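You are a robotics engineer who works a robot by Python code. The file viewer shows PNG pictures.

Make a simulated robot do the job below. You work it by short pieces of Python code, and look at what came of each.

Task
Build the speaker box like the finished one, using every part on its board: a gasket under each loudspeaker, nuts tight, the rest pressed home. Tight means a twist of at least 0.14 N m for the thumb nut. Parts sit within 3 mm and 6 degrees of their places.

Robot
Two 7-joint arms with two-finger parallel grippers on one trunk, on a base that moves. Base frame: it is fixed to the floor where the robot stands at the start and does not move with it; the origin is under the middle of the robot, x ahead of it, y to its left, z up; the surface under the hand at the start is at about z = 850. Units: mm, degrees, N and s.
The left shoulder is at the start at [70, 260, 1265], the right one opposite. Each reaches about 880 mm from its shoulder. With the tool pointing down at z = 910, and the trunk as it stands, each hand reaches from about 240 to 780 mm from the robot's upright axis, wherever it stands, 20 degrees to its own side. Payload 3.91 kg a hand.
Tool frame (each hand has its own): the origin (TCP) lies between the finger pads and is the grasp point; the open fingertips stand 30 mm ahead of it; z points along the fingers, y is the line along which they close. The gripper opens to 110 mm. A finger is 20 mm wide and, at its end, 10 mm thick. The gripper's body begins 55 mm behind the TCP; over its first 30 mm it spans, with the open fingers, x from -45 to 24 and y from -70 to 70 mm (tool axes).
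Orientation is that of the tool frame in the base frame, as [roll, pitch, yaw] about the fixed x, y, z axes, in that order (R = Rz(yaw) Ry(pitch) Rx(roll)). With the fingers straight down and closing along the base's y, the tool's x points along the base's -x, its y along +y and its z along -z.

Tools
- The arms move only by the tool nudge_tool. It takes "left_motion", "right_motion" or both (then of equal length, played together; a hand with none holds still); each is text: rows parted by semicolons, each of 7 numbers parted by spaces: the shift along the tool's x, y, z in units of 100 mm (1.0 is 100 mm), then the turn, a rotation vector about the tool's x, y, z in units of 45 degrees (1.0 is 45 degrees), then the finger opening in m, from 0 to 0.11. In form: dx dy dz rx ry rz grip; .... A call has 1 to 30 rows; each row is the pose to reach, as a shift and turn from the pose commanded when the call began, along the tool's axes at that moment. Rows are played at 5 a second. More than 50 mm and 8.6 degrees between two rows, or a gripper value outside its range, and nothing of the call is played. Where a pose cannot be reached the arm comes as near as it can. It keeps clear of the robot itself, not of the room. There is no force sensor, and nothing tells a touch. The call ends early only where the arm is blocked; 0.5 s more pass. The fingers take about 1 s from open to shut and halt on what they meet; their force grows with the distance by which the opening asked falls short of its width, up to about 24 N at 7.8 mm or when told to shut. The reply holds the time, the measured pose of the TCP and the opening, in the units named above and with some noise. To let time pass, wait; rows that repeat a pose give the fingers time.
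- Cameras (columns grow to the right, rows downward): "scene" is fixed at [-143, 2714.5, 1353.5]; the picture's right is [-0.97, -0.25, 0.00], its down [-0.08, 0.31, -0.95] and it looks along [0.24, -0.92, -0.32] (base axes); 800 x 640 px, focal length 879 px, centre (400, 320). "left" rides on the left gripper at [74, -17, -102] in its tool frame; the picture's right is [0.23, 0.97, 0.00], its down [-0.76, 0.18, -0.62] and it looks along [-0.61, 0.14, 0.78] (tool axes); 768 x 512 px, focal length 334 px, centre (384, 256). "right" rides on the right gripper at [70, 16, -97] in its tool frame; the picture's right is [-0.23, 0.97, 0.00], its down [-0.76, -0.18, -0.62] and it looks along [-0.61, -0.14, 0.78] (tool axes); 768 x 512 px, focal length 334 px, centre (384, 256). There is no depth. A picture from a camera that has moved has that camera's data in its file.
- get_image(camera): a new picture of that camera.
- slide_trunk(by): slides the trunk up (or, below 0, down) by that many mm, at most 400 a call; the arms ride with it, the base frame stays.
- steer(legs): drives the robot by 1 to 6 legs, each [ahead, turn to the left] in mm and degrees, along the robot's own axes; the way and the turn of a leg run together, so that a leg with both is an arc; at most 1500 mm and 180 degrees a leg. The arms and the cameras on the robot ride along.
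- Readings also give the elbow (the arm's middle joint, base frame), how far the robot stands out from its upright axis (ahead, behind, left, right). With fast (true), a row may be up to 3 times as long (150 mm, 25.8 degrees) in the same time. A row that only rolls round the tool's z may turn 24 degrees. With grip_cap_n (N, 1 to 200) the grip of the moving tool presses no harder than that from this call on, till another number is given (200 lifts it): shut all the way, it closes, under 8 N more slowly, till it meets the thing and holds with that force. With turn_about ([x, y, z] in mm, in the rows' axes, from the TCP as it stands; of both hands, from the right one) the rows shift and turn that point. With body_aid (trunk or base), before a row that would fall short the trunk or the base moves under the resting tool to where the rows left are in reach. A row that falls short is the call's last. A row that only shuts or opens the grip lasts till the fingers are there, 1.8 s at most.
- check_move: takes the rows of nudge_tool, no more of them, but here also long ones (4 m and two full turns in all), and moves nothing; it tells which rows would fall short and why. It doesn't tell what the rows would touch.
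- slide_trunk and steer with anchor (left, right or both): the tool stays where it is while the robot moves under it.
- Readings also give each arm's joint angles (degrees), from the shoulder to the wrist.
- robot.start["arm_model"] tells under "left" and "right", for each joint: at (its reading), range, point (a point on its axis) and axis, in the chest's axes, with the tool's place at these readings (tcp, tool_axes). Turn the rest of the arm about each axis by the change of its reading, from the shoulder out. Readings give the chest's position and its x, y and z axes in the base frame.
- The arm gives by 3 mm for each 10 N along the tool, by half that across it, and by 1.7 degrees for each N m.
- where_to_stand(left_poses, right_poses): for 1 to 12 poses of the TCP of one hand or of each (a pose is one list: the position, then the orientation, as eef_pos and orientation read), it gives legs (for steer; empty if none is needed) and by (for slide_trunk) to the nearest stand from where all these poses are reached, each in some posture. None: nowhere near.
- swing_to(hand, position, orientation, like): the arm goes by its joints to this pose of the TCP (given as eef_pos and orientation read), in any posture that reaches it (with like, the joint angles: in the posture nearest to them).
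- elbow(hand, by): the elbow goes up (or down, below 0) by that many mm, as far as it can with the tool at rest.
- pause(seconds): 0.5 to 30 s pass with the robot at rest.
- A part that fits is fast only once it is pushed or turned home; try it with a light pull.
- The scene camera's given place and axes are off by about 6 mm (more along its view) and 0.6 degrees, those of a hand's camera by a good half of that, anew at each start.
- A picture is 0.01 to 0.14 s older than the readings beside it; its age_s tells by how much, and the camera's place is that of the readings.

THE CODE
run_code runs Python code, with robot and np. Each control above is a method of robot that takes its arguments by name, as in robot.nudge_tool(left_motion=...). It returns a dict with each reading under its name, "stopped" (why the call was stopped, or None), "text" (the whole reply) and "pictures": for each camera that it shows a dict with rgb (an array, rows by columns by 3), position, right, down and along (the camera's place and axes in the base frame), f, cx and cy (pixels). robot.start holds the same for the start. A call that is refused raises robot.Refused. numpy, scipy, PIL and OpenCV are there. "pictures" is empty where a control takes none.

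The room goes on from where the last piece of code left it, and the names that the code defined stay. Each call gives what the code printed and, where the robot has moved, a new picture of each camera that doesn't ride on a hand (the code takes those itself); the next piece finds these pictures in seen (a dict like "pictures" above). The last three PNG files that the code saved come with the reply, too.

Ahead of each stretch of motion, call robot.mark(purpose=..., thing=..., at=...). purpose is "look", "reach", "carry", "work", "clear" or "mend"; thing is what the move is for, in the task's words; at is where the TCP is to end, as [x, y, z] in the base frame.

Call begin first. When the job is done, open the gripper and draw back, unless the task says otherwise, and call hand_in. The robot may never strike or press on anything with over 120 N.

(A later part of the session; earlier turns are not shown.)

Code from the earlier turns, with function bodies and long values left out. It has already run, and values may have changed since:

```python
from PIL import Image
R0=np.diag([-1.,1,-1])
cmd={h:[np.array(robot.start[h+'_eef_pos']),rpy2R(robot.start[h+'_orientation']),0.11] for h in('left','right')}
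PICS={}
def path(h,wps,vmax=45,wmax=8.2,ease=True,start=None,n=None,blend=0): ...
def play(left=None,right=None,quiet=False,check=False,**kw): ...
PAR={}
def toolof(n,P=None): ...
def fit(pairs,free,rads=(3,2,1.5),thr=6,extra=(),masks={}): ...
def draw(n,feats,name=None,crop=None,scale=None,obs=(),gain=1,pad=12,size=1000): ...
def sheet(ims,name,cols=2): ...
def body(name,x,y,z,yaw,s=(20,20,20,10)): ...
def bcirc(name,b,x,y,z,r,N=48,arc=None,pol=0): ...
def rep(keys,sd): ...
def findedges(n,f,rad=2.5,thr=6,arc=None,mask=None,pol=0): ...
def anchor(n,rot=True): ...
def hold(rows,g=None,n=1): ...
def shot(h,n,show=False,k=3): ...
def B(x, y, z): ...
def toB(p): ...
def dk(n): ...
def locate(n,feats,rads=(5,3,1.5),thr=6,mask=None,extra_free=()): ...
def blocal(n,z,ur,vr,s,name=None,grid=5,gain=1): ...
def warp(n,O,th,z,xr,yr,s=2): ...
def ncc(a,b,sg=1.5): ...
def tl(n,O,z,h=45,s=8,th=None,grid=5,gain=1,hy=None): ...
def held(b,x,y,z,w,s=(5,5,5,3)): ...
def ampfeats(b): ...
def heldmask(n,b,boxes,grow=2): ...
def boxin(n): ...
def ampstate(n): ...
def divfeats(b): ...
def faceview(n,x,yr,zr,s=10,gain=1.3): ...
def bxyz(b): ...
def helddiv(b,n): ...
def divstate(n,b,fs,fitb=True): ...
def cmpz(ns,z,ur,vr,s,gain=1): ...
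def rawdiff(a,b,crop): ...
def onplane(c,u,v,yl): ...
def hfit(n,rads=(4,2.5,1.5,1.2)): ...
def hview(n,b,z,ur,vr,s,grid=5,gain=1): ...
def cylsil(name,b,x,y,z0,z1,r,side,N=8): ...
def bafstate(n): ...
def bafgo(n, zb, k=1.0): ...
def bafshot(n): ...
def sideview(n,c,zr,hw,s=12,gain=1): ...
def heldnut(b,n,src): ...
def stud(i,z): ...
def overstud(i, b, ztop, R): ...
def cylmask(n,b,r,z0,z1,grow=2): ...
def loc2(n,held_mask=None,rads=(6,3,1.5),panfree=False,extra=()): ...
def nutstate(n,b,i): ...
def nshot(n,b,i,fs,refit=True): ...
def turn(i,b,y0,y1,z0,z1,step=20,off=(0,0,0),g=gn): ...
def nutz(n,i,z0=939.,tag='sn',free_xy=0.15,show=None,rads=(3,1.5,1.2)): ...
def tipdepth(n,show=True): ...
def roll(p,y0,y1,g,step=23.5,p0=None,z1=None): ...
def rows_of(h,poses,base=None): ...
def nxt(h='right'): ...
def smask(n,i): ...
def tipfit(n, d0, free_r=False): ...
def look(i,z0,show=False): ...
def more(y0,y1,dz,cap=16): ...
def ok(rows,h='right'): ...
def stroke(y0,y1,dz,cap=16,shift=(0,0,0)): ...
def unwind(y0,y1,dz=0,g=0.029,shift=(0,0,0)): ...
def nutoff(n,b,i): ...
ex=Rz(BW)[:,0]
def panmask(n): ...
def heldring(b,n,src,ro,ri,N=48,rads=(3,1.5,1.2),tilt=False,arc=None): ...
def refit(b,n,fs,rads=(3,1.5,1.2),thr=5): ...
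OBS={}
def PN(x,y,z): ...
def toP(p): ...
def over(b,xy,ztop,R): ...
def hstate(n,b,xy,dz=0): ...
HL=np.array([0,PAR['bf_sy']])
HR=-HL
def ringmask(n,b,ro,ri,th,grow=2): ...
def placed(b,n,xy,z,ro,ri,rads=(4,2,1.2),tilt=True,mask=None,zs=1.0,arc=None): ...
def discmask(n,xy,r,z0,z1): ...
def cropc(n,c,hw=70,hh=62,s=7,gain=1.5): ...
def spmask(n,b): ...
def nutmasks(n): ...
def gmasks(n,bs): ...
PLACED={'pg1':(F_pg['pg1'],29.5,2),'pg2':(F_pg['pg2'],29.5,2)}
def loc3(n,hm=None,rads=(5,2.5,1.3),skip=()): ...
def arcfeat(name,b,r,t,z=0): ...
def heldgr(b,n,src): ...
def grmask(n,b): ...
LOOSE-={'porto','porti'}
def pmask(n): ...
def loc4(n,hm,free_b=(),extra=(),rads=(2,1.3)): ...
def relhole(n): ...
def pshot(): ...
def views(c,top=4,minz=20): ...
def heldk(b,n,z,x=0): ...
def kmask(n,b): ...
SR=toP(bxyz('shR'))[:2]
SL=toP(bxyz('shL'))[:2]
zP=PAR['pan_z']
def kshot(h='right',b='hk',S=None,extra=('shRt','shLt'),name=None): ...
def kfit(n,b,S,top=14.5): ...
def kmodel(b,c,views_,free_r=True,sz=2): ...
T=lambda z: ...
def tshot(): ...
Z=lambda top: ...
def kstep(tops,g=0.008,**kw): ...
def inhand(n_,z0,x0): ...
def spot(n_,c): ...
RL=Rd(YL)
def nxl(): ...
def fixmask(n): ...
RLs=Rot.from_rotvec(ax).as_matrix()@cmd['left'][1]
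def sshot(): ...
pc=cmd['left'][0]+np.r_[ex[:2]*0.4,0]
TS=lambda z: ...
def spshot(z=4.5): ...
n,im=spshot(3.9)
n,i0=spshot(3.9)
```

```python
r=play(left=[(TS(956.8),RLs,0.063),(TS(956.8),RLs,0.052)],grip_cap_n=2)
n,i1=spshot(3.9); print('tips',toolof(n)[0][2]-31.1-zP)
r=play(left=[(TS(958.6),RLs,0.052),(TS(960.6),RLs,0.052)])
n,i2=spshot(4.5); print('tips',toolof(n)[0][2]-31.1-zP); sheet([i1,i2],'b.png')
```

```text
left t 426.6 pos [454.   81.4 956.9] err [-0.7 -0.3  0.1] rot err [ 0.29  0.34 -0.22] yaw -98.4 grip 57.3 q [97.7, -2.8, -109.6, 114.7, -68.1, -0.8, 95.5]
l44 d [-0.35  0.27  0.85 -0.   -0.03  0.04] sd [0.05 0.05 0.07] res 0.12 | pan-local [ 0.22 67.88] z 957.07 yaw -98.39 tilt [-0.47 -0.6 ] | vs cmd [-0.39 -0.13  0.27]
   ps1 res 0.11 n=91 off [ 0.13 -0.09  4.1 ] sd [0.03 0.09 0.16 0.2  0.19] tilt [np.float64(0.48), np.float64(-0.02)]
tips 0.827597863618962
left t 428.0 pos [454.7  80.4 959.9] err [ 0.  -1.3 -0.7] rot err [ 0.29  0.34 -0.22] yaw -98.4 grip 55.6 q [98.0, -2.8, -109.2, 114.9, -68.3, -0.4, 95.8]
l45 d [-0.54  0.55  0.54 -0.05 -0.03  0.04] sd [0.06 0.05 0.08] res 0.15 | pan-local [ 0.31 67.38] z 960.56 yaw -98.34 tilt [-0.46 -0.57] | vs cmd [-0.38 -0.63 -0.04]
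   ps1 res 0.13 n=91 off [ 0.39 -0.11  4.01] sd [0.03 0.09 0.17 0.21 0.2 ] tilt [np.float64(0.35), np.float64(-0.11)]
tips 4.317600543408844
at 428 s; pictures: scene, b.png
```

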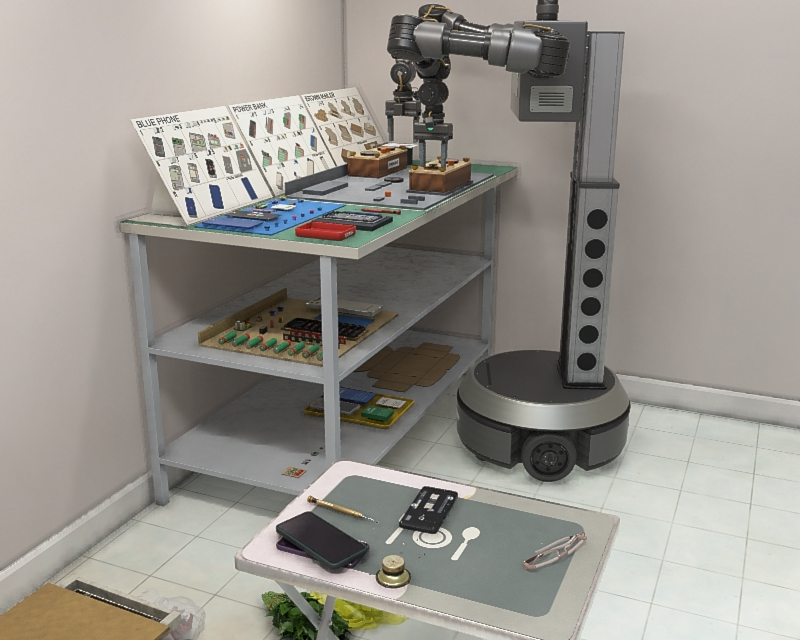

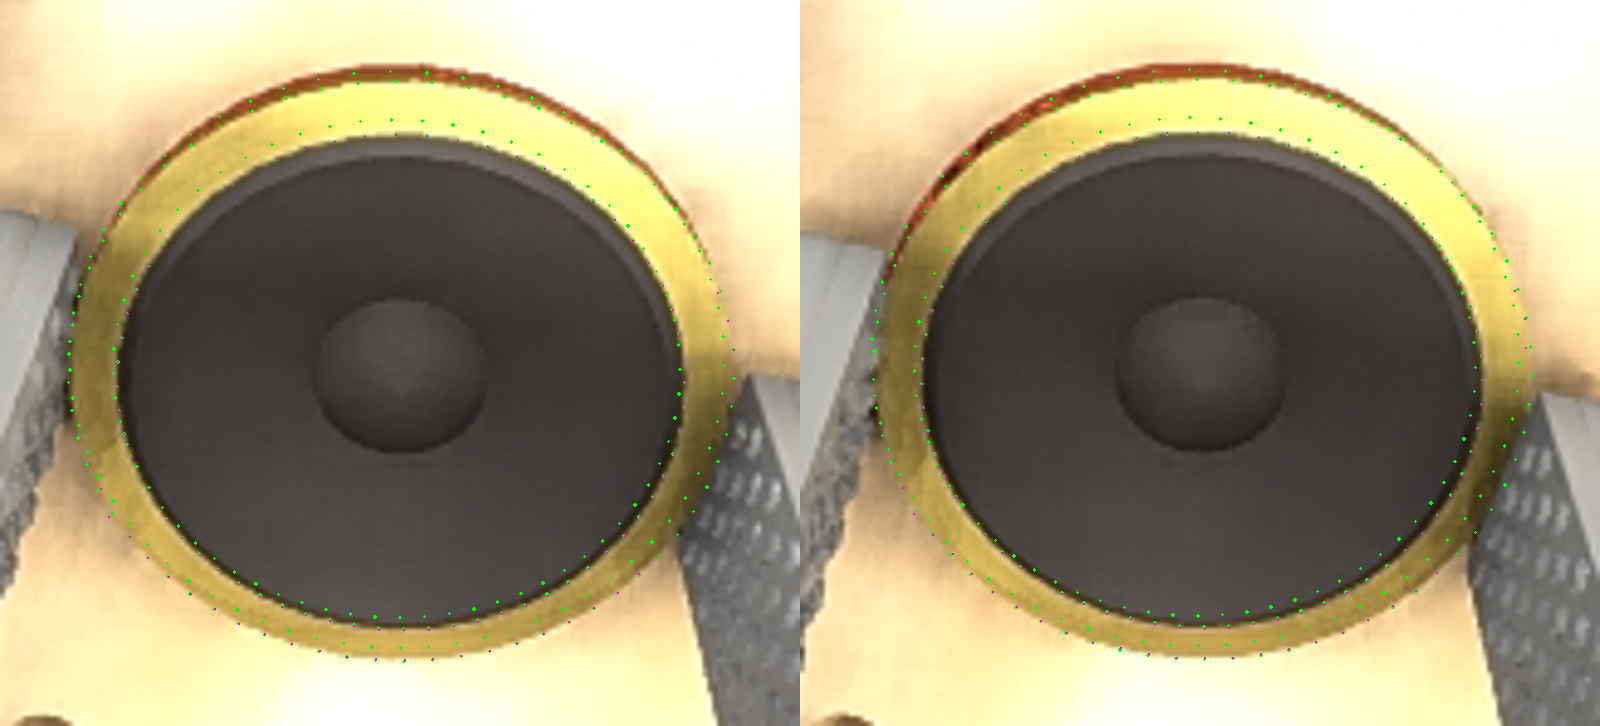

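```python
for i in range(98,133):
    n_='r%d'%i
    if n_ in PICS:
        p,R=toolof(n_); print(n_,np.round(toP(p)[:2],1),'z %.1f'%p[2],'cmd z %.1f'%PICS[n_]['cmd'][0][2],'g',PICS[n_].get('gw'),round(PICS[n_]['cmd'][2]*1000,1))
n=nxl(); shot('left',n); print(PICS[n]['gw'])
```

```text
Traceback (most recent call last):
  File "code229", line 4, in <module>
    p,R=toolof(n_); print(n_,np.round(toP(p)[:2],1),'z %.1f'%p[2],'cmd z %.1f'%PICS[n_]['cmd'][0][2],'g',PICS[n_].get('gw'),round(PICS[n_]['cmd'][2]*1000,1))
                                                                                                                                  ~~~~~~~~~~~~~~~^^^
IndexError: list index out of range
at 428 s; pictures: none, as the robot has not moved
```

```python
for i in range(92,133):
    n_='r%d'%i
    if n_ in PICS:
        p,R=toolof(n_); print(n_,np.round(toP(p)[:2],1),'z %.1f'%p[2],'cmd z %.1f'%PICS[n_]['cmd'][0][2],'g',PICS[n_].get('gw'))
n=nxl(); shot('left',n); print(PICS[n]['gw'])
```

```text
r92 [ -0.6 -65.5] z 955.6 cmd z 957.1 g 57.2
r93 [ -0.2 -64.7] z 955.2 cmd z 956.7 g 61.7
r94 [ -0.6 -64.9] z 955.8 cmd z 956.7 g 61.7
r95 [  2.5 -64.5] z 980.4 cmd z 979.2 g 69.6
r96 [103.4  25.8] z 915.8 cmd z 916.2 g 69.6
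r97 [100.8  27. ] z 916.1 cmd z 915.4 g 56.9
r98 [ -3.5 -67.4] z 980.0 cmd z 980.6 g 56.9
r99 [ -0.2 -68.8] z 964.1 cmd z 964.9 g 56.9
r100 [ -1.5 -68.3] z 959.4 cmd z 959.7 g 56.9
r101 [ -1.4 -68.1] z 957.8 cmd z 956.1 g 56.9
r102 [ -1.5 -67.8] z 957.2 cmd z 951.1 g 56.9
r103 [ -1.4 -67.9] z 957.3 cmd z 957.4 g 56.9
r104 [ -0.8 -68.5] z 958.6 cmd z 959.8 g 57.7
r105 [ -1.2 -67.9] z 958.2 cmd z 957.9 g 56.9
r106 [ -2.9 -68.1] z 963.3 cmd z 963.9 g 49.2
r107 [  0.1 -67.8] z 959.9 cmd z 953.5 g 49.2
r108 [ -0.7 -67.6] z 958.8 cmd z 958.2 g 63.0
r109 [ -0.  -67.8] z 958.4 cmd z 958.2 g 57.8
r110 [  0.4 -67.6] z 961.4 cmd z 961.2 g 53.6
r111 [ 180.9 -121.2] z 892.3 cmd z 891.6 g 75.1
r112 [ 180.4 -121.9] z 891.8 cmd z 891.2 g 63.0
r113 [ -1.  -66.6] z 965.4 cmd z 967.7 g 63.0
r114 [  0.  -67.1] z 960.2 cmd z 959.7 g 63.0
r115 [ -0.2 -67.7] z 960.0 cmd z 958.2 g 63.0
r116 [  0.1 -67.3] z 958.4 cmd z 952.7 g 63.4
r117 [  0.2 -67.3] z 958.0 cmd z 958.6 g 62.9
r118 [  0.4 -67.4] z 960.5 cmd z 962.1 g 63.9
r119 [334.  -46.1] z 929.9 cmd z 929.4 g 39.9
r120 [335.3 -43.9] z 920.7 cmd z 919.2 g 38.1
r121 [333.1 -43.2] z 919.3 cmd z 919.1 g 33.0
r122 [333.1 -42.6] z 919.7 cmd z 919.1 g 26.2
r123 [25.3  1.8] z 992.6 cmd z 992.3 g 26.2
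r124 [26.2  1.2] z 987.5 cmd z 988.0 g 26.2
r125 [25.2  0.3] z 984.1 cmd z 984.0 g 26.2
r126 [25.5  1.6] z 960.3 cmd z 959.7 g 26.2
r127 [25.7  1.6] z 957.1 cmd z 955.5 g 26.0
r128 [25.8  2. ] z 956.4 cmd z 950.4 g 26.1
r129 [25.9  2. ] z 956.2 cmd z 956.6 g 25.9
r130 [26.   1.1] z 958.4 cmd z 959.0 g 26.5
r131 [25.7  2.7] z 960.5 cmd z 961.6 g 21.7
r132 [25.7 -1.3] z 959.1 cmd z 952.0 g 16.7
55.6
at 428 s; pictures: none, as the robot has not moved
```

```python
ims=[]
for n_ in ['r101','r102','r103','r104','r105','r106','r107','r108','r109','r110']:
    print(n_,end=''); fs=placed('ps0',n_,HR,zP+4.2,'s_ro','s_ri',rads=(3,2,1.2),arc='far',zs=2)
    if n_ in('r106','r108','r109','r110'): ims.append(draw(n_,fs,size=600,pad=14))
sheet(ims,'a.png')
for n_ in ['l41','l42','l43','l44','l45']:
    print(n_,end=''); fs=placed('ps1',n_,HL,zP+4.0,'s_ro','s_ri',rads=(3,2,1.2),arc='far',zs=2,tilt=False)
```

```text
r101   ps0 res 0.10 n=88 off [-0.58 -0.14  5.13] sd [0.09 0.05 0.19 0.22 0.22] tilt [np.float64(-0.15), np.float64(0.98)]
r102   ps0 res 0.10 n=89 off [-0.65 -0.04  4.62] sd [0.09 0.05 0.19 0.22 0.22] tilt [np.float64(-0.58), np.float64(0.86)]
r103   ps0 res 0.08 n=88 off [-0.56 -0.03  4.78] sd [0.09 0.05 0.19 0.21 0.22] tilt [np.float64(-0.51), np.float64(0.67)]
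r104   ps0 res 0.09 n=90 off [-0.12 -0.47  6.01] sd [0.09 0.05 0.19 0.21 0.22] tilt [np.float64(-0.18), np.float64(0.67)]
r105   ps0 res 0.31 n=76 off [-0.39  0.11  5.43] sd [0.12 0.06 0.23 0.34 0.45] tilt [np.float64(0.55), np.float64(1.85)]
r106   ps0 res 0.09 n=73 off [-0.52 -0.02  3.97] sd [0.12 0.07 0.27 0.24 0.29] tilt [np.float64(0.1), np.float64(0.03)]
r107   ps0 res 0.11 n=70 off [-0.63  0.05  3.61] sd [0.14 0.08 0.29 0.23 0.3 ] tilt [np.float64(0.05), np.float64(0.03)]
r108   ps0 res 0.10 n=105 off [-0.71  0.37  3.49] sd [0.08 0.05 0.17 0.2  0.2 ] tilt [np.float64(0.04), np.float64(0.07)]
r109   ps0 res 0.09 n=89 off [-0.66  0.19  3.43] sd [0.09 0.05 0.19 0.21 0.21] tilt [np.float64(0.07), np.float64(0.09)]
r110   ps0 res 0.07 n=88 off [-0.54 -0.08  3.86] sd [0.1  0.05 0.19 0.21 0.21] tilt [np.float64(-0.01), np.float64(-0.05)]
l41   ps1 res 0.11 n=81 off [-0.02 -0.21  3.97] sd [0.04 0.11 0.22 0.25 0.22] tilt [np.float64(0.42), np.float64(-0.08)]
l42   ps1 res 0.14 n=72 off [-0.1  -0.13  3.8 ] sd [0.04 0.14 0.27 0.29 0.22] tilt [np.float64(0.3), np.float64(-0.12)]
l43   ps1 res 0.14 n=103 off [-0.01 -0.23  3.85] sd [0.03 0.08 0.15 0.19 0.19] tilt [np.float64(0.26), np.float64(-0.08)]
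l44   ps1 res 0.11 n=91 off [ 0.13 -0.09  4.1 ] sd [0.03 0.09 0.16 0.2  0.19] tilt [np.float64(0.48), np.float64(-0.02)]
l45   ps1 res 0.13 n=91 off [ 0.39 -0.11  4.01] sd [0.03 0.09 0.17 0.21 0.2 ] tilt [np.float64(0.35), np.float64(-0.11)]
at 428 s; pictures: a.png
```

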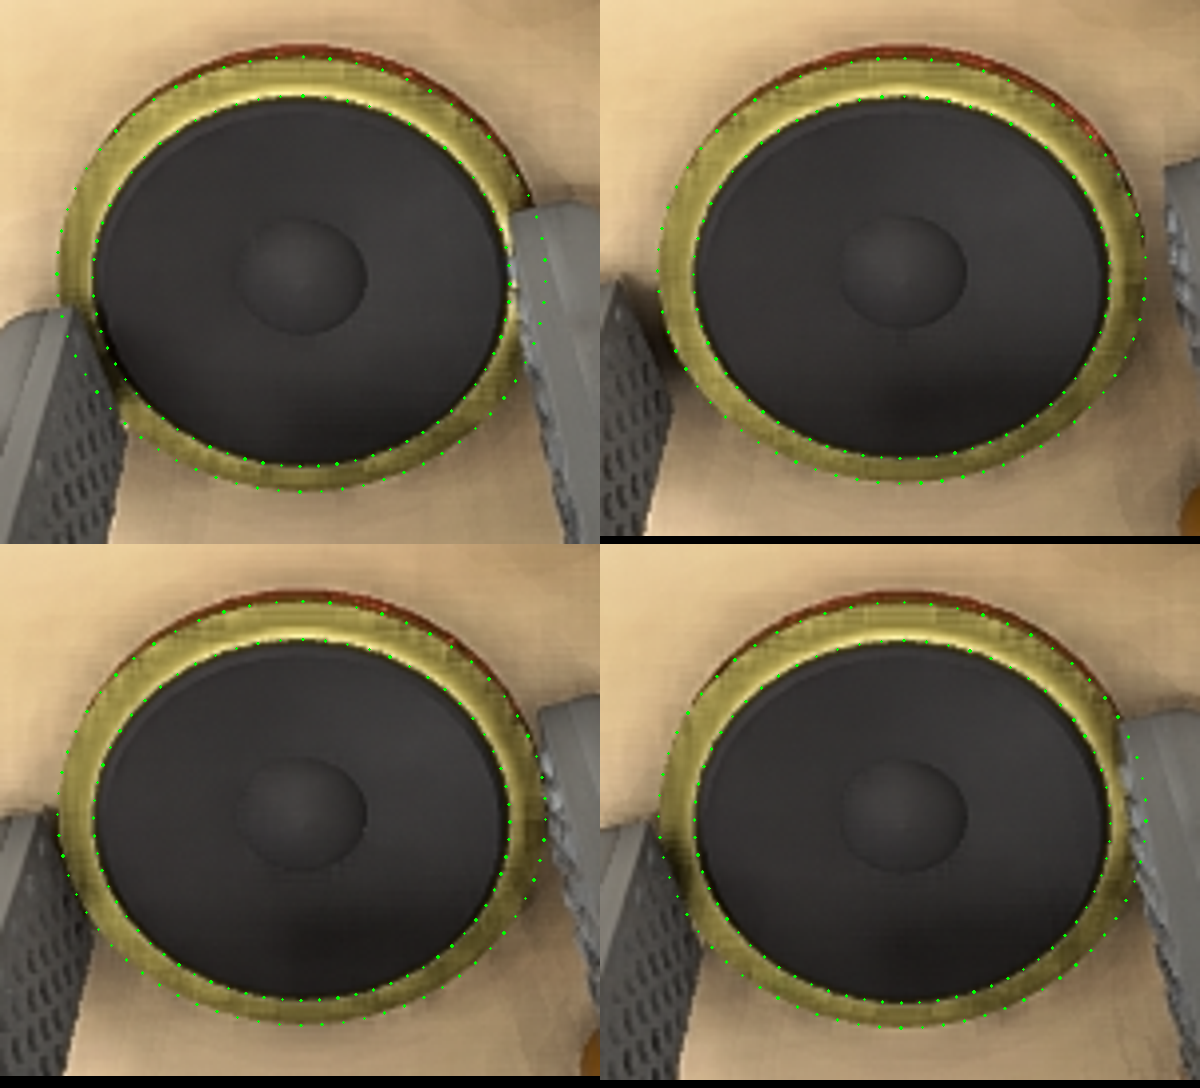

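```python
k=bxyz('kL'); print(k,bxyz('QL'))
robot.mark(purpose='reach',thing='knob',at=[float(k[0]),float(k[1]),float(k[2]+21)])
p0=cmd['left'][0].copy()
wps=[(np.r_[p0[:2],992],RL,0.052),(np.r_[(p0[:2]*0.3+k[:2]*0.7),992],RL,0.042),(np.r_[k[:2],955],RL,0.038),(np.r_[k[:2],k[2]+43],RL,0.038)]
rows=path('left',wps,vmax=34,blend=0.6); ok(rows,'left')
r=play(left=rows,grip_cap_n=200)
n=nxl(); shot('left',n)
Image.fromarray(PICS[n]['rgb']).resize((1536,1024),Image.BICUBIC).save('a.png')
for a_ in 'xyz': PAR['kL_'+a_]=PAR['QL_'+a_]
PAR['kL_z']=871.2
fl_=[bcirc('kLf','kL',0,0,-0.5,'k_r',64,'far'),bcirc('kLb','kL',0,0,'-k_h','k_r',64,'near')]
obs=locate(n,fl_,rads=(4,2,1.3)); draw(n,fl_,'b.png',size=600,pad=12,obs=obs)
p,R=toolof(n); print((R@R0).T@(bxyz('kL')-p))
```

```text
[562.83975857 204.01904423 871.00705881] [562.60728726 204.03261109 871.64802567]
left t 430.2 pos [560.9 202.3 914.1] err [-1.9 -1.7  0.1] rot err [ 0.05  0.3  -0.45] yaw -98.9 grip 37.5 q [94.0, 10.3, -117.8, 95.3, -62.8, 1.8, 63.5]
l47 d [-0.21  0.2   0.43  0.01 -0.    0.  ] sd [0.09 0.19 0.35 0.09 0.09 0.09] res 0.12 | box-local [ 88.62 203.42 914.35] yaw -90.47 tilt [-0.34  0.03] | vs cmd [-1.81 -1.33  0.34]
[ -1.59062932   1.6002808  -43.14225503]
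at 430 s; pictures: scene, a.png, b.png
```

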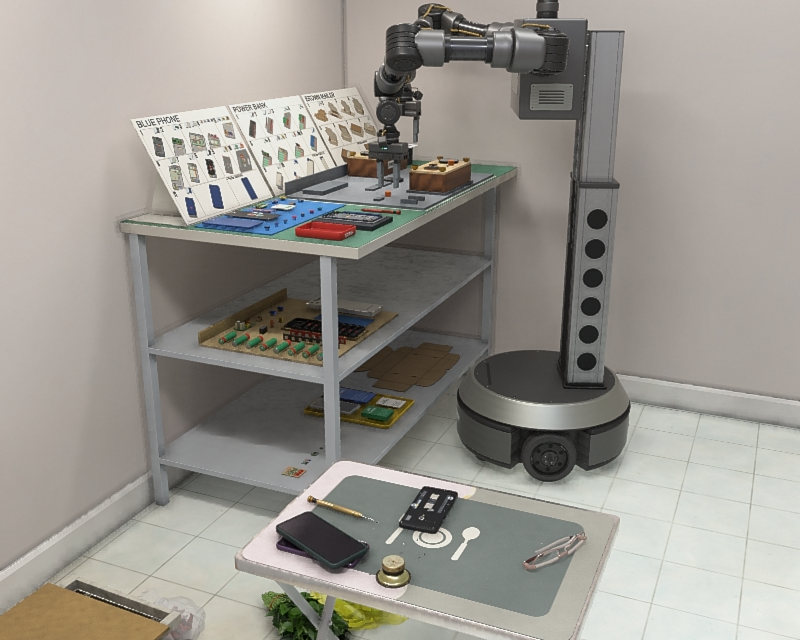

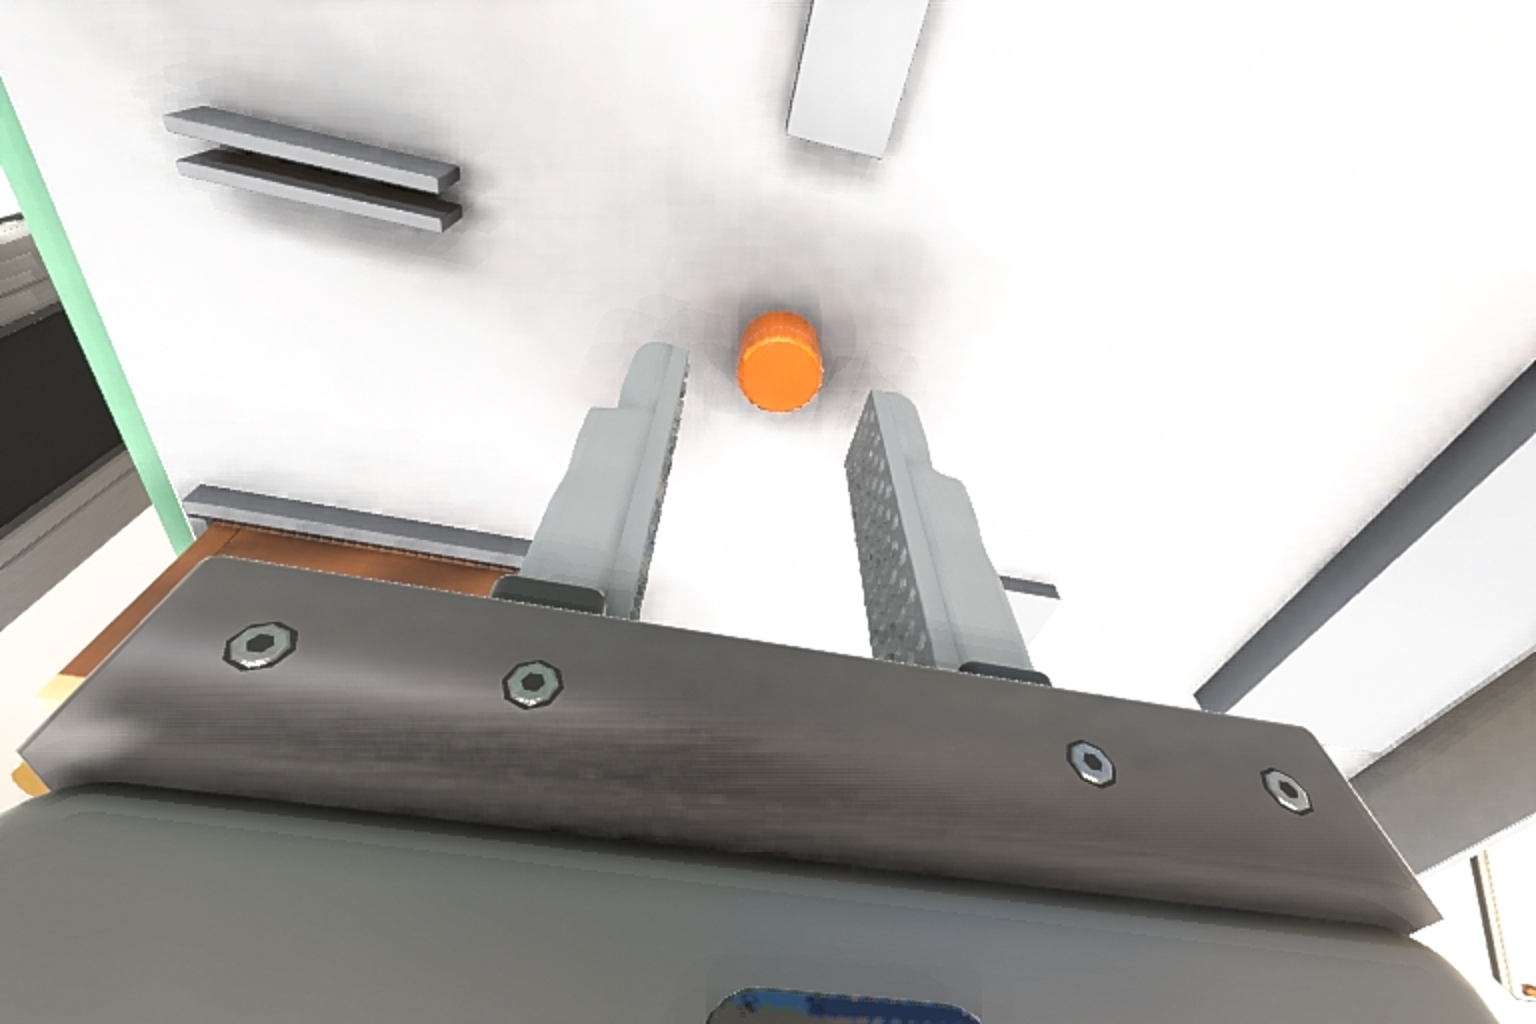

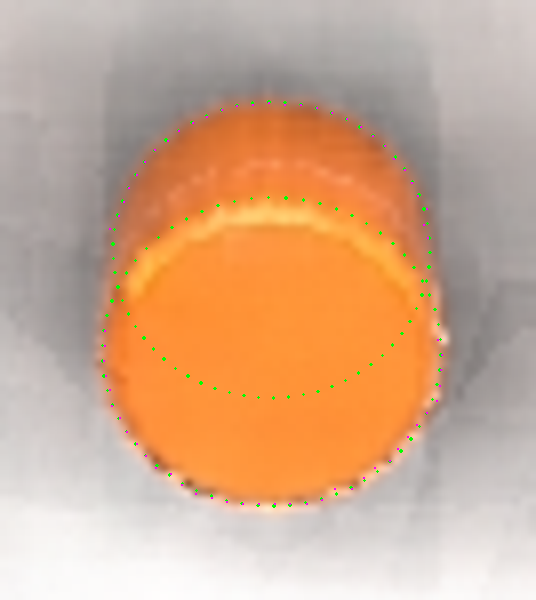

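```python
anchor(n,rot=False)
k=bxyz('kL'); pg=np.r_[k[:2],k[2]+21.8]
rows=path('left',[(pg+[0,0,8],RL,0.033),(pg,RL,0.03)],vmax=12)+[(pg,RL,0.008)]
r=play(left=rows)
n=nxl(); shot('left',n); LOOSE.remove('kLo')
dz=PAR['kL_z']-(toolof(n)[0][2]+0.3); print(dz)
fsL=heldk('hl',n,dz,0); refit('hl',n,fsL,rads=(4,2.5,1.5,1.2),thr=3)
draw(n,fsL,'b.png',size=600,pad=14,obs=OBS[n],gain=1.0)
```

```text
anchor left [-1.81 -1.33  0.34] [ 0.03  0.34 -0.47]
left t 431.8 pos [566.  203.4 893.3] err [ 3.4 -0.6  0.3] rot err [ 0.08  0.49 -0.55] yaw -99.0 grip 19.6 q [91.6, 9.9, -118.8, 92.4, -61.6, 0.8, 61.4]
-21.676066219550535
   res 0.14 n=36 hl_x 1.07(0.26), hl_y 0.14(0.13), hl_z -21.44(0.31), hl_rx 0.09(0.48), hl_ry 0.25(0.91)
at 432 s; pictures: scene, b.png
```

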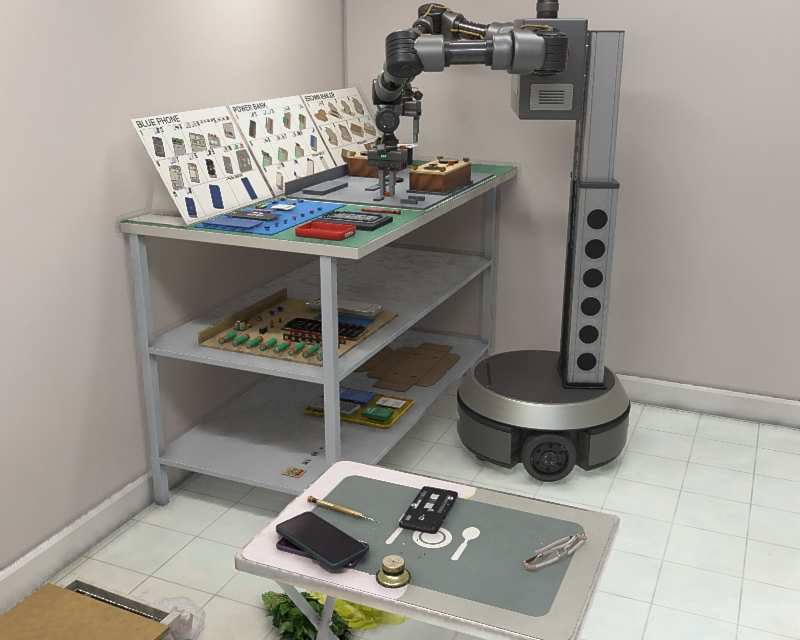

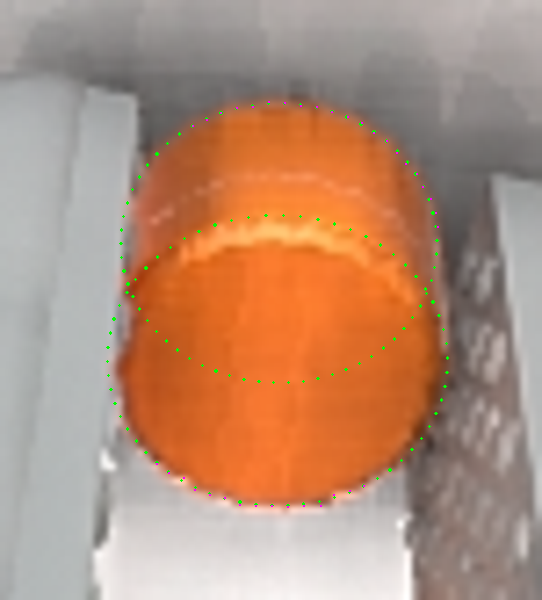

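```python
robot.mark(purpose='carry',thing='knob',at=[float(v) for v in over('hl',SL,zP+14.5,RL)])
p0=cmd['left'][0].copy(); ph=over('hl',SL,zP+9.3+14.2+22,RL)
wps=[(np.r_[p0[:2],935],RL,0.008),(np.r_[p0[:2]*0.85+ph[:2]*0.15,998],RL,0.008),(np.r_[p0[:2]*0.1+ph[:2]*0.9,1001],RL,0.008),(ph,RL,0.008)]
rows=path('left',wps,vmax=36,blend=0.6); print([np.round(np.r_[toP(x[0])[:2],x[0][2]]) for x in rows]); ok(rows,'left'); r=play(left=rows)
PLACED.pop('pg1')
fsPS=placed('ps1','l45',HL,zP+4.0,'s_ro','s_ri',rads=(3,2,1.2),arc='far',zs=0.3,tilt=False); PLACED['ps1']=(['ps1i'],29.2,4)
body('pkR',*PN(SR[0]-0.1,SR[1],zP+14.6),0)
def lshot(extra=('ppo','pkRf')):
    n=nxl(); shot('left',n); loc4(n,kmask(n,'hl'),extra=list(extra)); refit('hl',n,fsL,rads=(2,1.3),thr=3); e=hstate(n,'hl',SL,-14.2)
    return n,e,draw(n,fsL+['shLt','pkRf','pkRb'],obs=OBS[n],size=700,pad=14,gain=1.0)
n,e,im=lshot(); im.save('b.png'); Image.fromarray(PICS[n]['rgb']).resize((1536,1024),Image.BICUBIC).save('a.png')
```

```text
[array([ 89., 205., 911.]), array([ 86., 200., 945.]), array([ 77., 187., 976.]), array([ 65., 167., 997.]), array([ 47., 138., 999.]), array([ 28., 108., 999.]), array([  10.,   77., 1000.]), array([  -9.,   47., 1000.]), array([-21.,  27., 997.]), array([-27.,  17., 992.])]
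left t 434.2 pos [417.5  35.5 992.2] err [-1.8  0.1  0.1] rot err [ 0.11  0.08 -0.35] yaw -98.8 grip 19.5 q [101.1, -10.2, -104.1, 117.9, -70.8, 2.4, 106.4]
   ps1 res 0.13 n=91 off [ 0.39 -0.12  4.01] sd [0.03 0.08 0.15 0.2  0.2 ] tilt [np.float64(0.34), np.float64(-0.11)]
l49 d [ 0.04  0.93  1.42  0.07  0.02 -0.04] sd [0.08 0.06 0.13] res 0.13 | pan-local [-28.09  18.01] z 993.46 yaw -98.87 tilt [-0.08  0.15] | vs cmd [-0.59  1.1   1.38]
  -> [-28.27  17.88] z 993.13 []
   res 0.19 n=35 hl_x 1.03(0.26), hl_y 0.17(0.13), hl_z -21.50(0.31), hl_rx -0.03(0.48), hl_ry -0.01(0.91)
   hl off [-0.9   1.07] top above panel 46.49 tilt [-0.02 -0.26]
at 434 s; pictures: scene, b.png, a.png
```

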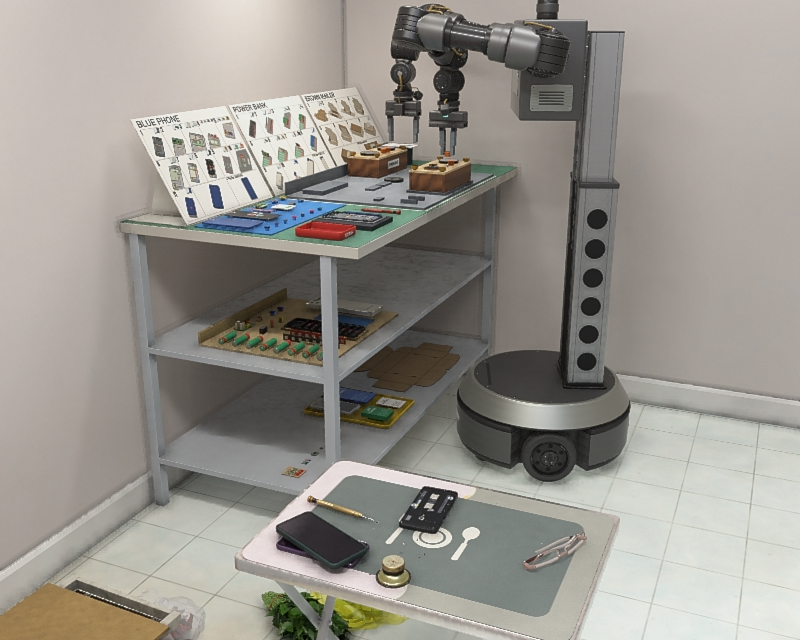

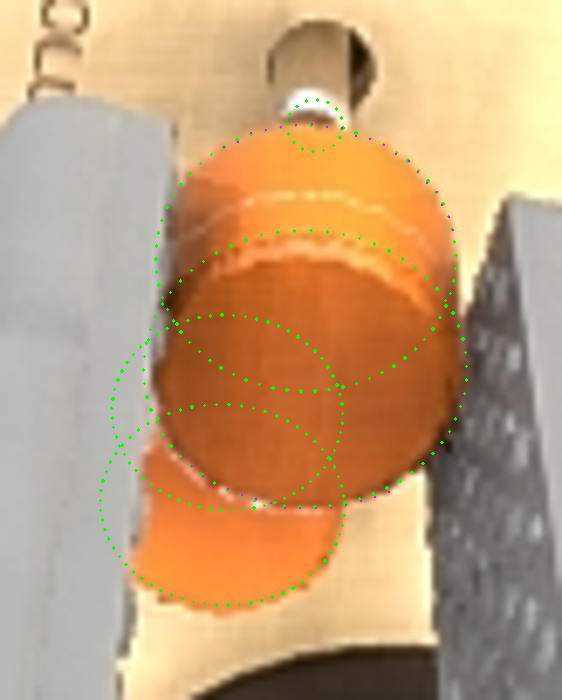

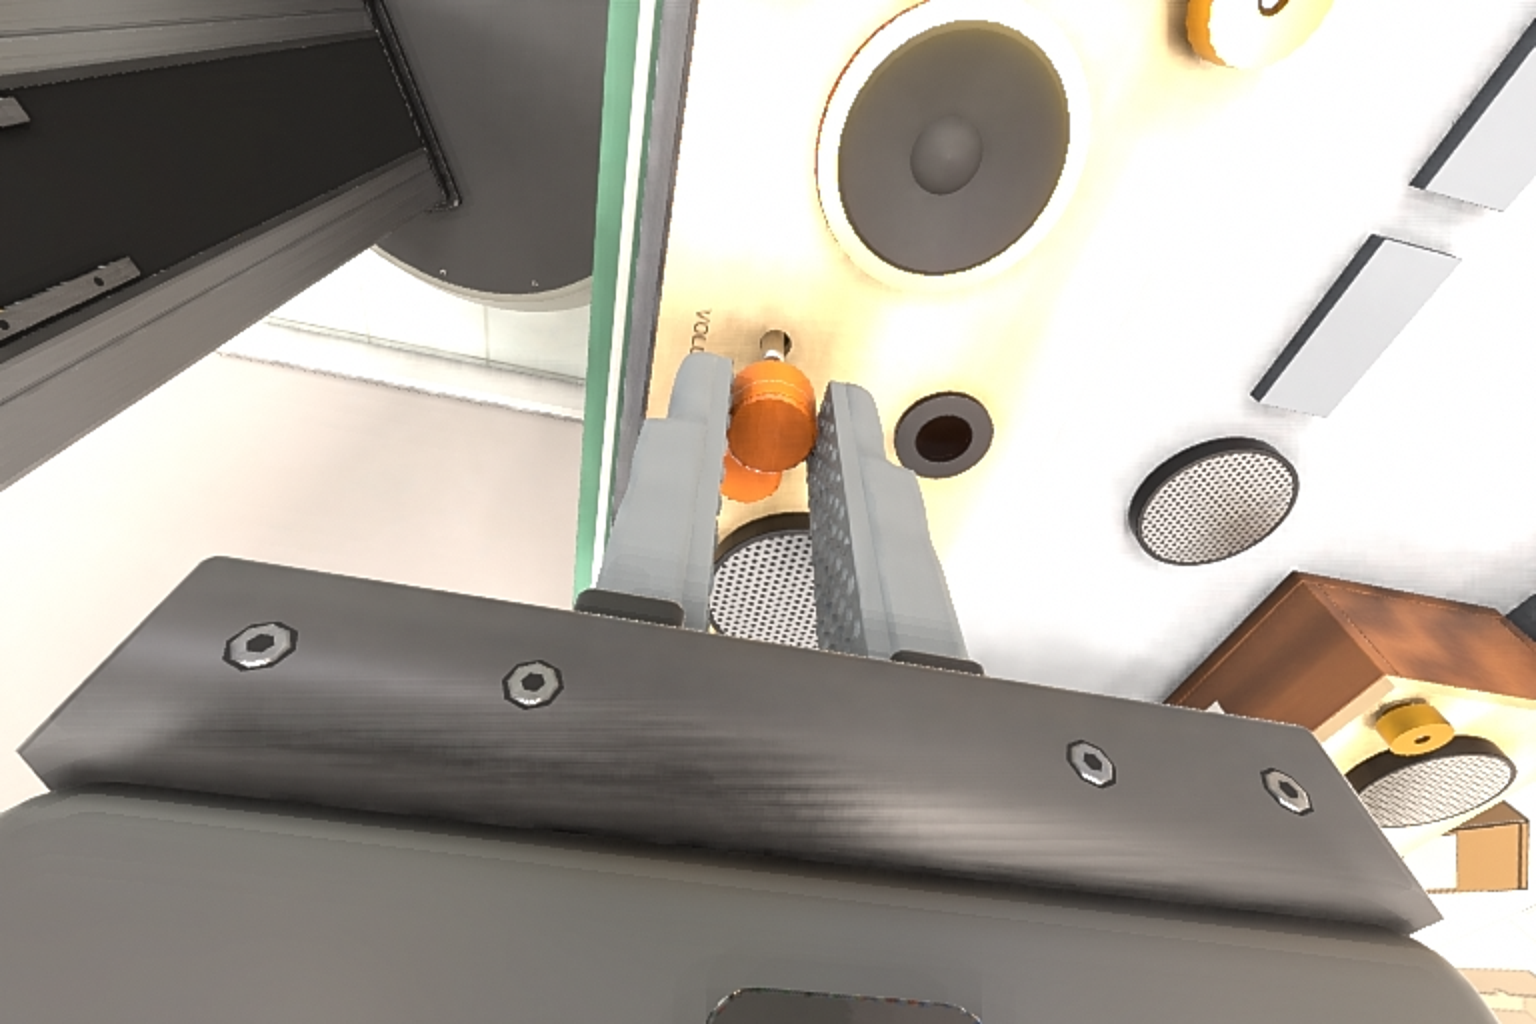

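```python
anchor(n,rot=False); pc=cmd['left'][0].copy(); pc[:2]-=e*0.7
HZ=21.5; ZL=lambda top: np.r_[pc[:2],zP+top+HZ]
r=play(left=[(ZL(t),RL,0.008) for t in (41,33,27.5,25.6)])
n,e,im=lshot(); im.save('b.png')
```

```text
anchor left [-0.78  1.    1.05] [ 0.27 -0.06 -0.48]
left t 435.3 pos [421.8  35.  970.3] err [ 2.7 -0.6 -1.9] rot err [ 0.01  0.1  -0.35] yaw -98.8 grip 19.5 q [98.5, -10.8, -106.4, 116.2, -70.3, -0.3, 105.0]
l50 d [-0.33  0.57  1.37  0.04  0.05  0.03] sd [0.05 0.04 0.11] res 0.12 | pan-local [-25.78  17.22] z 971.95 yaw -98.82 tilt [-0.17 -0.01] | vs cmd [ 1.85 -0.19 -0.29]
  -> [-25.88  17.17] z 971.70 []
   res 0.32 n=35 hl_x 1.04(0.26), hl_y 0.12(0.14), hl_z -21.29(0.35), hl_rx 0.09(0.48), hl_ry 0.49(0.96)
   hl off [1.41 0.33] top above panel 25.27 tilt [-0.09 -0.54]
at 435 s; pictures: scene, b.png
```

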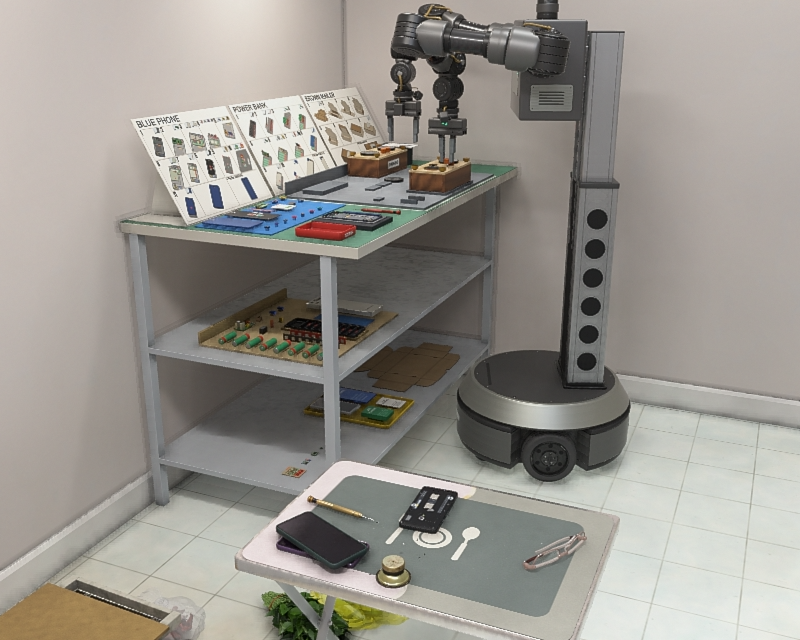

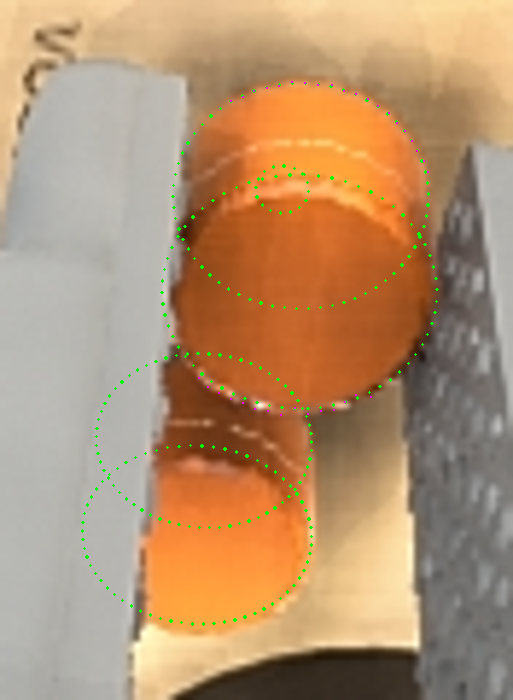

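```python
anchor(n,rot=False); pc=cmd['left'][0].copy(); pc[:2]-=e*0.85
r=play(left=[(ZL(24.7),RL,0.008)])
n,e,im=lshot(extra=('ppo',)); im.save('b.png')
```

```text
anchor left [ 1.75 -0.23 -0.54] [ 0.07  0.07 -0.41]
left t 435.8 pos [419.8  35.6 968.4] err [ 0.2  0.3 -2.9] rot err [ 0.01  0.1  -0.35] yaw -98.8 grip 19.5 q [98.3, -10.7, -106.5, 116.5, -70.2, -0.5, 105.1]
l51 d [-0.2   0.31  1.73 -0.03  0.06 -0.01] sd [0.05 0.04 0.11] res 0.14 | pan-local [-26.95  17.71] z 970.66 yaw -98.85 tilt [-0.14  0.  ] | vs cmd [ 0.25  0.8  -0.68]
  -> [-27.05  17.67] z 970.44 []
   res 0.30 n=35 hl_x 1.03(0.26), hl_y 0.12(0.14), hl_z -21.24(0.35), hl_rx 0.09(0.48), hl_ry 0.55(0.96)
   hl off [0.25 0.86] top above panel 24.05 tilt [-0.11 -0.6 ]
at 436 s; pictures: scene, b.png
```

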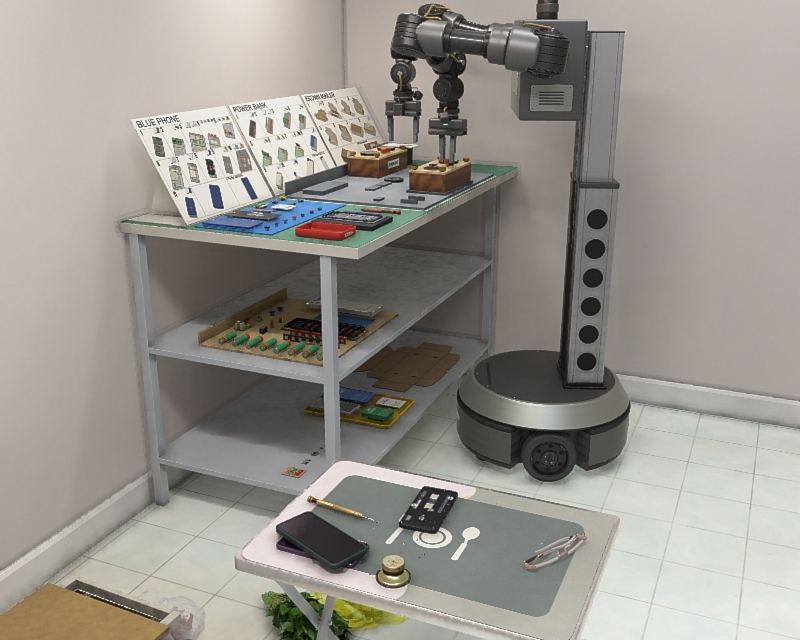

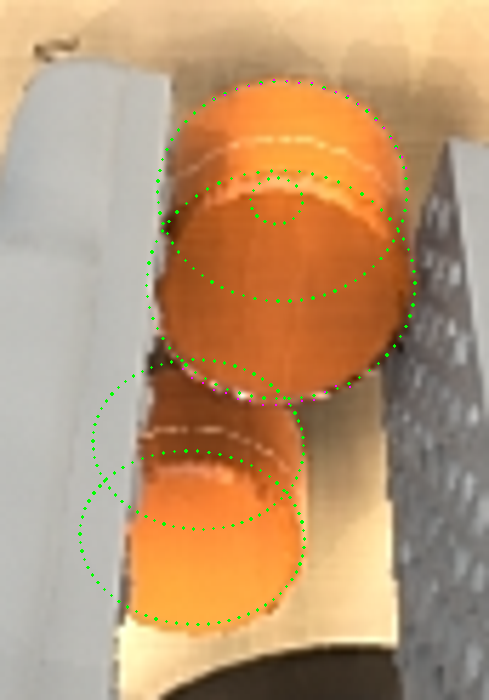

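```python
anchor(n,rot=False); pc=cmd['left'][0].copy(); pc[:2]-=e*0.9; HZ=21.4
r=play(left=[(ZL(t),RL,0.008) for t in (23.9,21.5,19.0)])
n,e,im=lshot(extra=('ppo',)); im.save('b.png')
```

```text
anchor left [ 0.15  0.77 -0.9 ] [ 0.07  0.06 -0.44]
left t 436.8 pos [419.   33.6 965.2] err [-0.4 -1.7 -0.3] rot err [ 0.11  0.08 -0.35] yaw -98.8 grip 19.5 q [98.3, -11.3, -107.8, 115.9, -69.0, -0.8, 104.9]
l52 d [-0.62  1.11  0.42 -0.01  0.13 -0.  ] sd [0.05 0.03 0.1 ] res 0.13 | pan-local [-27.09  16.41] z 966.07 yaw -98.84 tilt [-0.23  0.05] | vs cmd [ 0.1  -0.5   0.53]
  -> [-27.18  16.36] z 965.84 []
   res 0.24 n=35 hl_x 1.10(0.26), hl_y 0.11(0.15), hl_z -21.13(0.33), hl_rx 0.11(0.48), hl_ry 0.70(0.95)
   hl off [ 0.06 -0.45] top above panel 19.58 tilt [-0.07 -0.81]
at 437 s; pictures: scene, b.png
```

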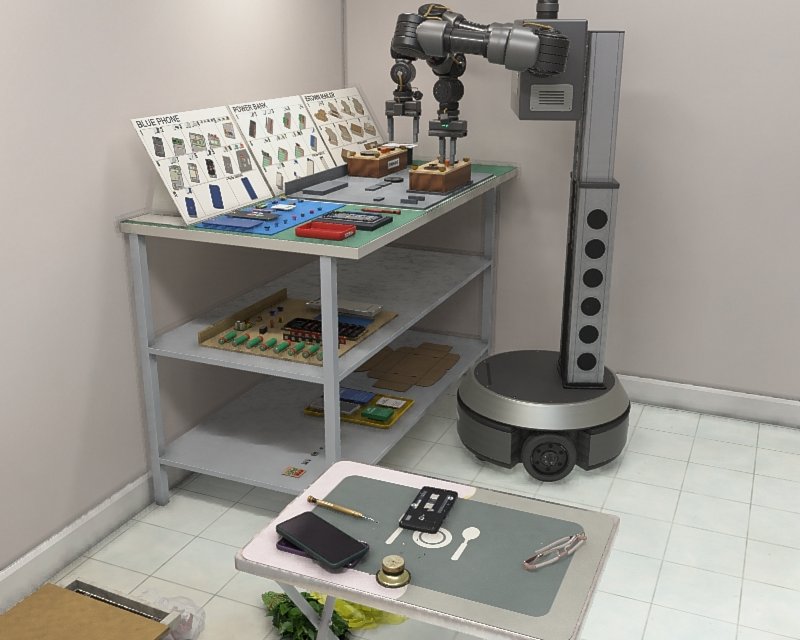

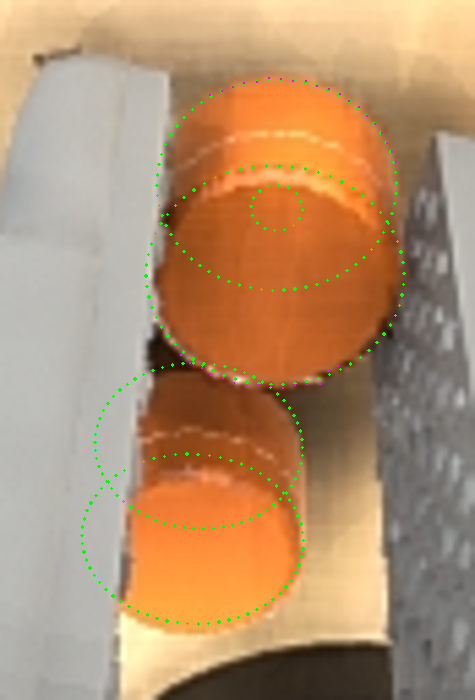

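```python
robot.mark(purpose='work',thing='knob',at=[float(v) for v in ZL(14.6)])
r=play(left=[(ZL(t),RL,0.008) for t in (16.5,13.5,10.8,8.8)])
n,e,im=lshot(extra=('ppo',)); im.save('b.png')
def lfit(n,top=14.8): return kfit(n,'pkL',SL+[0,-0.3],top)
i0=lfit(n)
```

```text
left t 437.7 pos [419.9  33.5 961.8] err [ 0.5 -1.8  6.5] rot err [ 0.1  -0.01 -0.35] yaw -98.8 grip 19.6 q [97.7, -11.4, -108.3, 115.5, -69.0, -1.4, 104.6]
l53 d [-0.56  1.71  0.49  0.    0.09 -0.03] sd [0.04 0.03 0.1 ] res 0.13 | pan-local [-27.5   16.66] z 961.93 yaw -98.85 tilt [-0.13  0.02] | vs cmd [-0.26 -0.19  6.59]
  -> [-27.59  16.62] z 961.73 []
   res 0.33 n=36 hl_x 1.13(0.26), hl_y 0.15(0.15), hl_z -21.09(0.33), hl_rx 0.11(0.48), hl_ry 0.72(0.95)
   hl off [-0.24 -0.22] top above panel 15.50 tilt [-0.18 -0.8 ]
    pkL l53 off [-0.28  0.29 16.02] res 0.18 [15, 21]
at 438 s; pictures: scene, b.png
```

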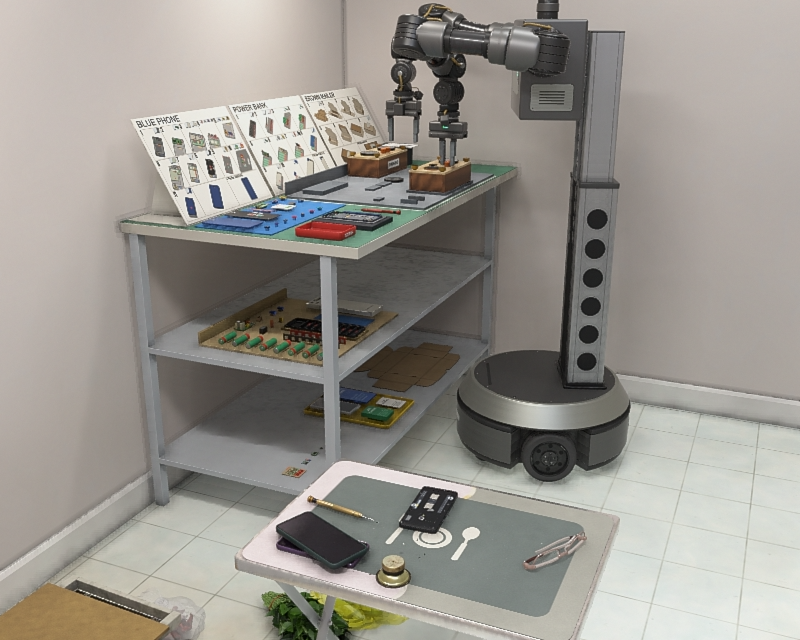

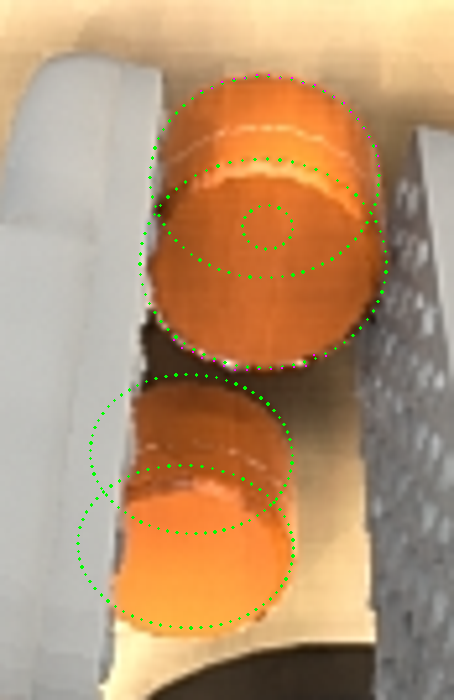

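```python
def kfit2(n,b,S,top=15.0,mask=None,sxy=0.02):
    s=PN(S[0],S[1],zP+top); body(b,*s,0,s=(sxy,sxy,3,1))
    fs=[bcirc(b+'f',b,0,0,-0.5,'k_r',96,'far'),bcirc(b+'b',b,0,0,'-k_h','k_r',96,'near')]
    o4,sd=fit([(n,f) for f in fs],[b+'_x',b+'_y',b+'_z'],rads=(3,2,1.3),thr=3,masks={n:mask}); print('   ',b,n,'off',np.round(toP(bxyz(b))-np.r_[S,0],2),'res %.2f'%np.median(np.abs(np.concatenate([o['r'] for o in o4]))),[(o['f'],len(o['r']),round(float(np.median(o['r'])),2)) for o in o4]); return draw(n,fs,obs=o4,size=500,pad=8,gain=1.0)
ims=[kfit2(n_,'qR',SR+[-0.15,0]) for n_ in('l37','l40','l43','l52','l53')]+[kfit2('l53','qL',SL+[-0.15,0])]
sheet(ims,'a.png',3)
```

```text
qR l37 off [ 0.   -0.   15.47] res 0.30 [('qRf', 7, 0.44), ('qRb', 33, 0.14)]
Traceback (most recent call last):
  File "code239", line 5, in <module>
    ims=[kfit2(n_,'qR',SR+[-0.15,0]) for n_ in('l37','l40','l43','l52','l53')]+[kfit2('l53','qL',SL+[-0.15,0])]
         ~~~~~^^^^^^^^^^^^^^^^^^^^^^
  File "code239", line 4, in kfit2
    o4,sd=fit([(n,f) for f in fs],[b+'_x',b+'_y',b+'_z'],rads=(3,2,1.3),thr=3,masks={n:mask}); print('   ',b,n,'off',np.round(toP(bxyz(b))-np.r_[S,0],2),'res %.2f'%np.median(np.abs(np.concatenate([o['r'] for o in o4]))),[(o['f'],len(o['r']),round(float(np.median(o['r'])),2)) for o in o4]); return draw(n,fs,obs=o4,size=500,pad=8,gain=1.0)
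                                                                                                                                                                                     ~~~~~~~~~~~~~~^^^^^^^^^^^^^^^^^^^^^^
ValueError: need at least one array to concatenate
at 438 s; pictures: none, as the robot has not moved
```

```python
ims=[kfit2(n_,'qR',SR+[-0.15,0]) for n_ in('l37','l52','l53')]+[kfit2('l53','qL',SL+[-0.15,0])]
sheet(ims,'a.png',2)
```

```text
qR l37 off [ 0.   -0.   15.47] res 0.30 [('qRf', 7, 0.44), ('qRb', 33, 0.14)]
    qR l52 off [-0.   -0.   15.91] res 0.18 [('qRf', 31, -0.08), ('qRb', 27, -0.0)]
    qR l53 off [ 0.    0.   15.95] res 0.12 [('qRf', 32, 0.02), ('qRb', 28, 0.02)]
    qL l53 off [-0.    0.   16.06] res 0.25 [('qLf', 23, 0.39), ('qLb', 32, 0.07)]
at 438 s; pictures: a.png
```

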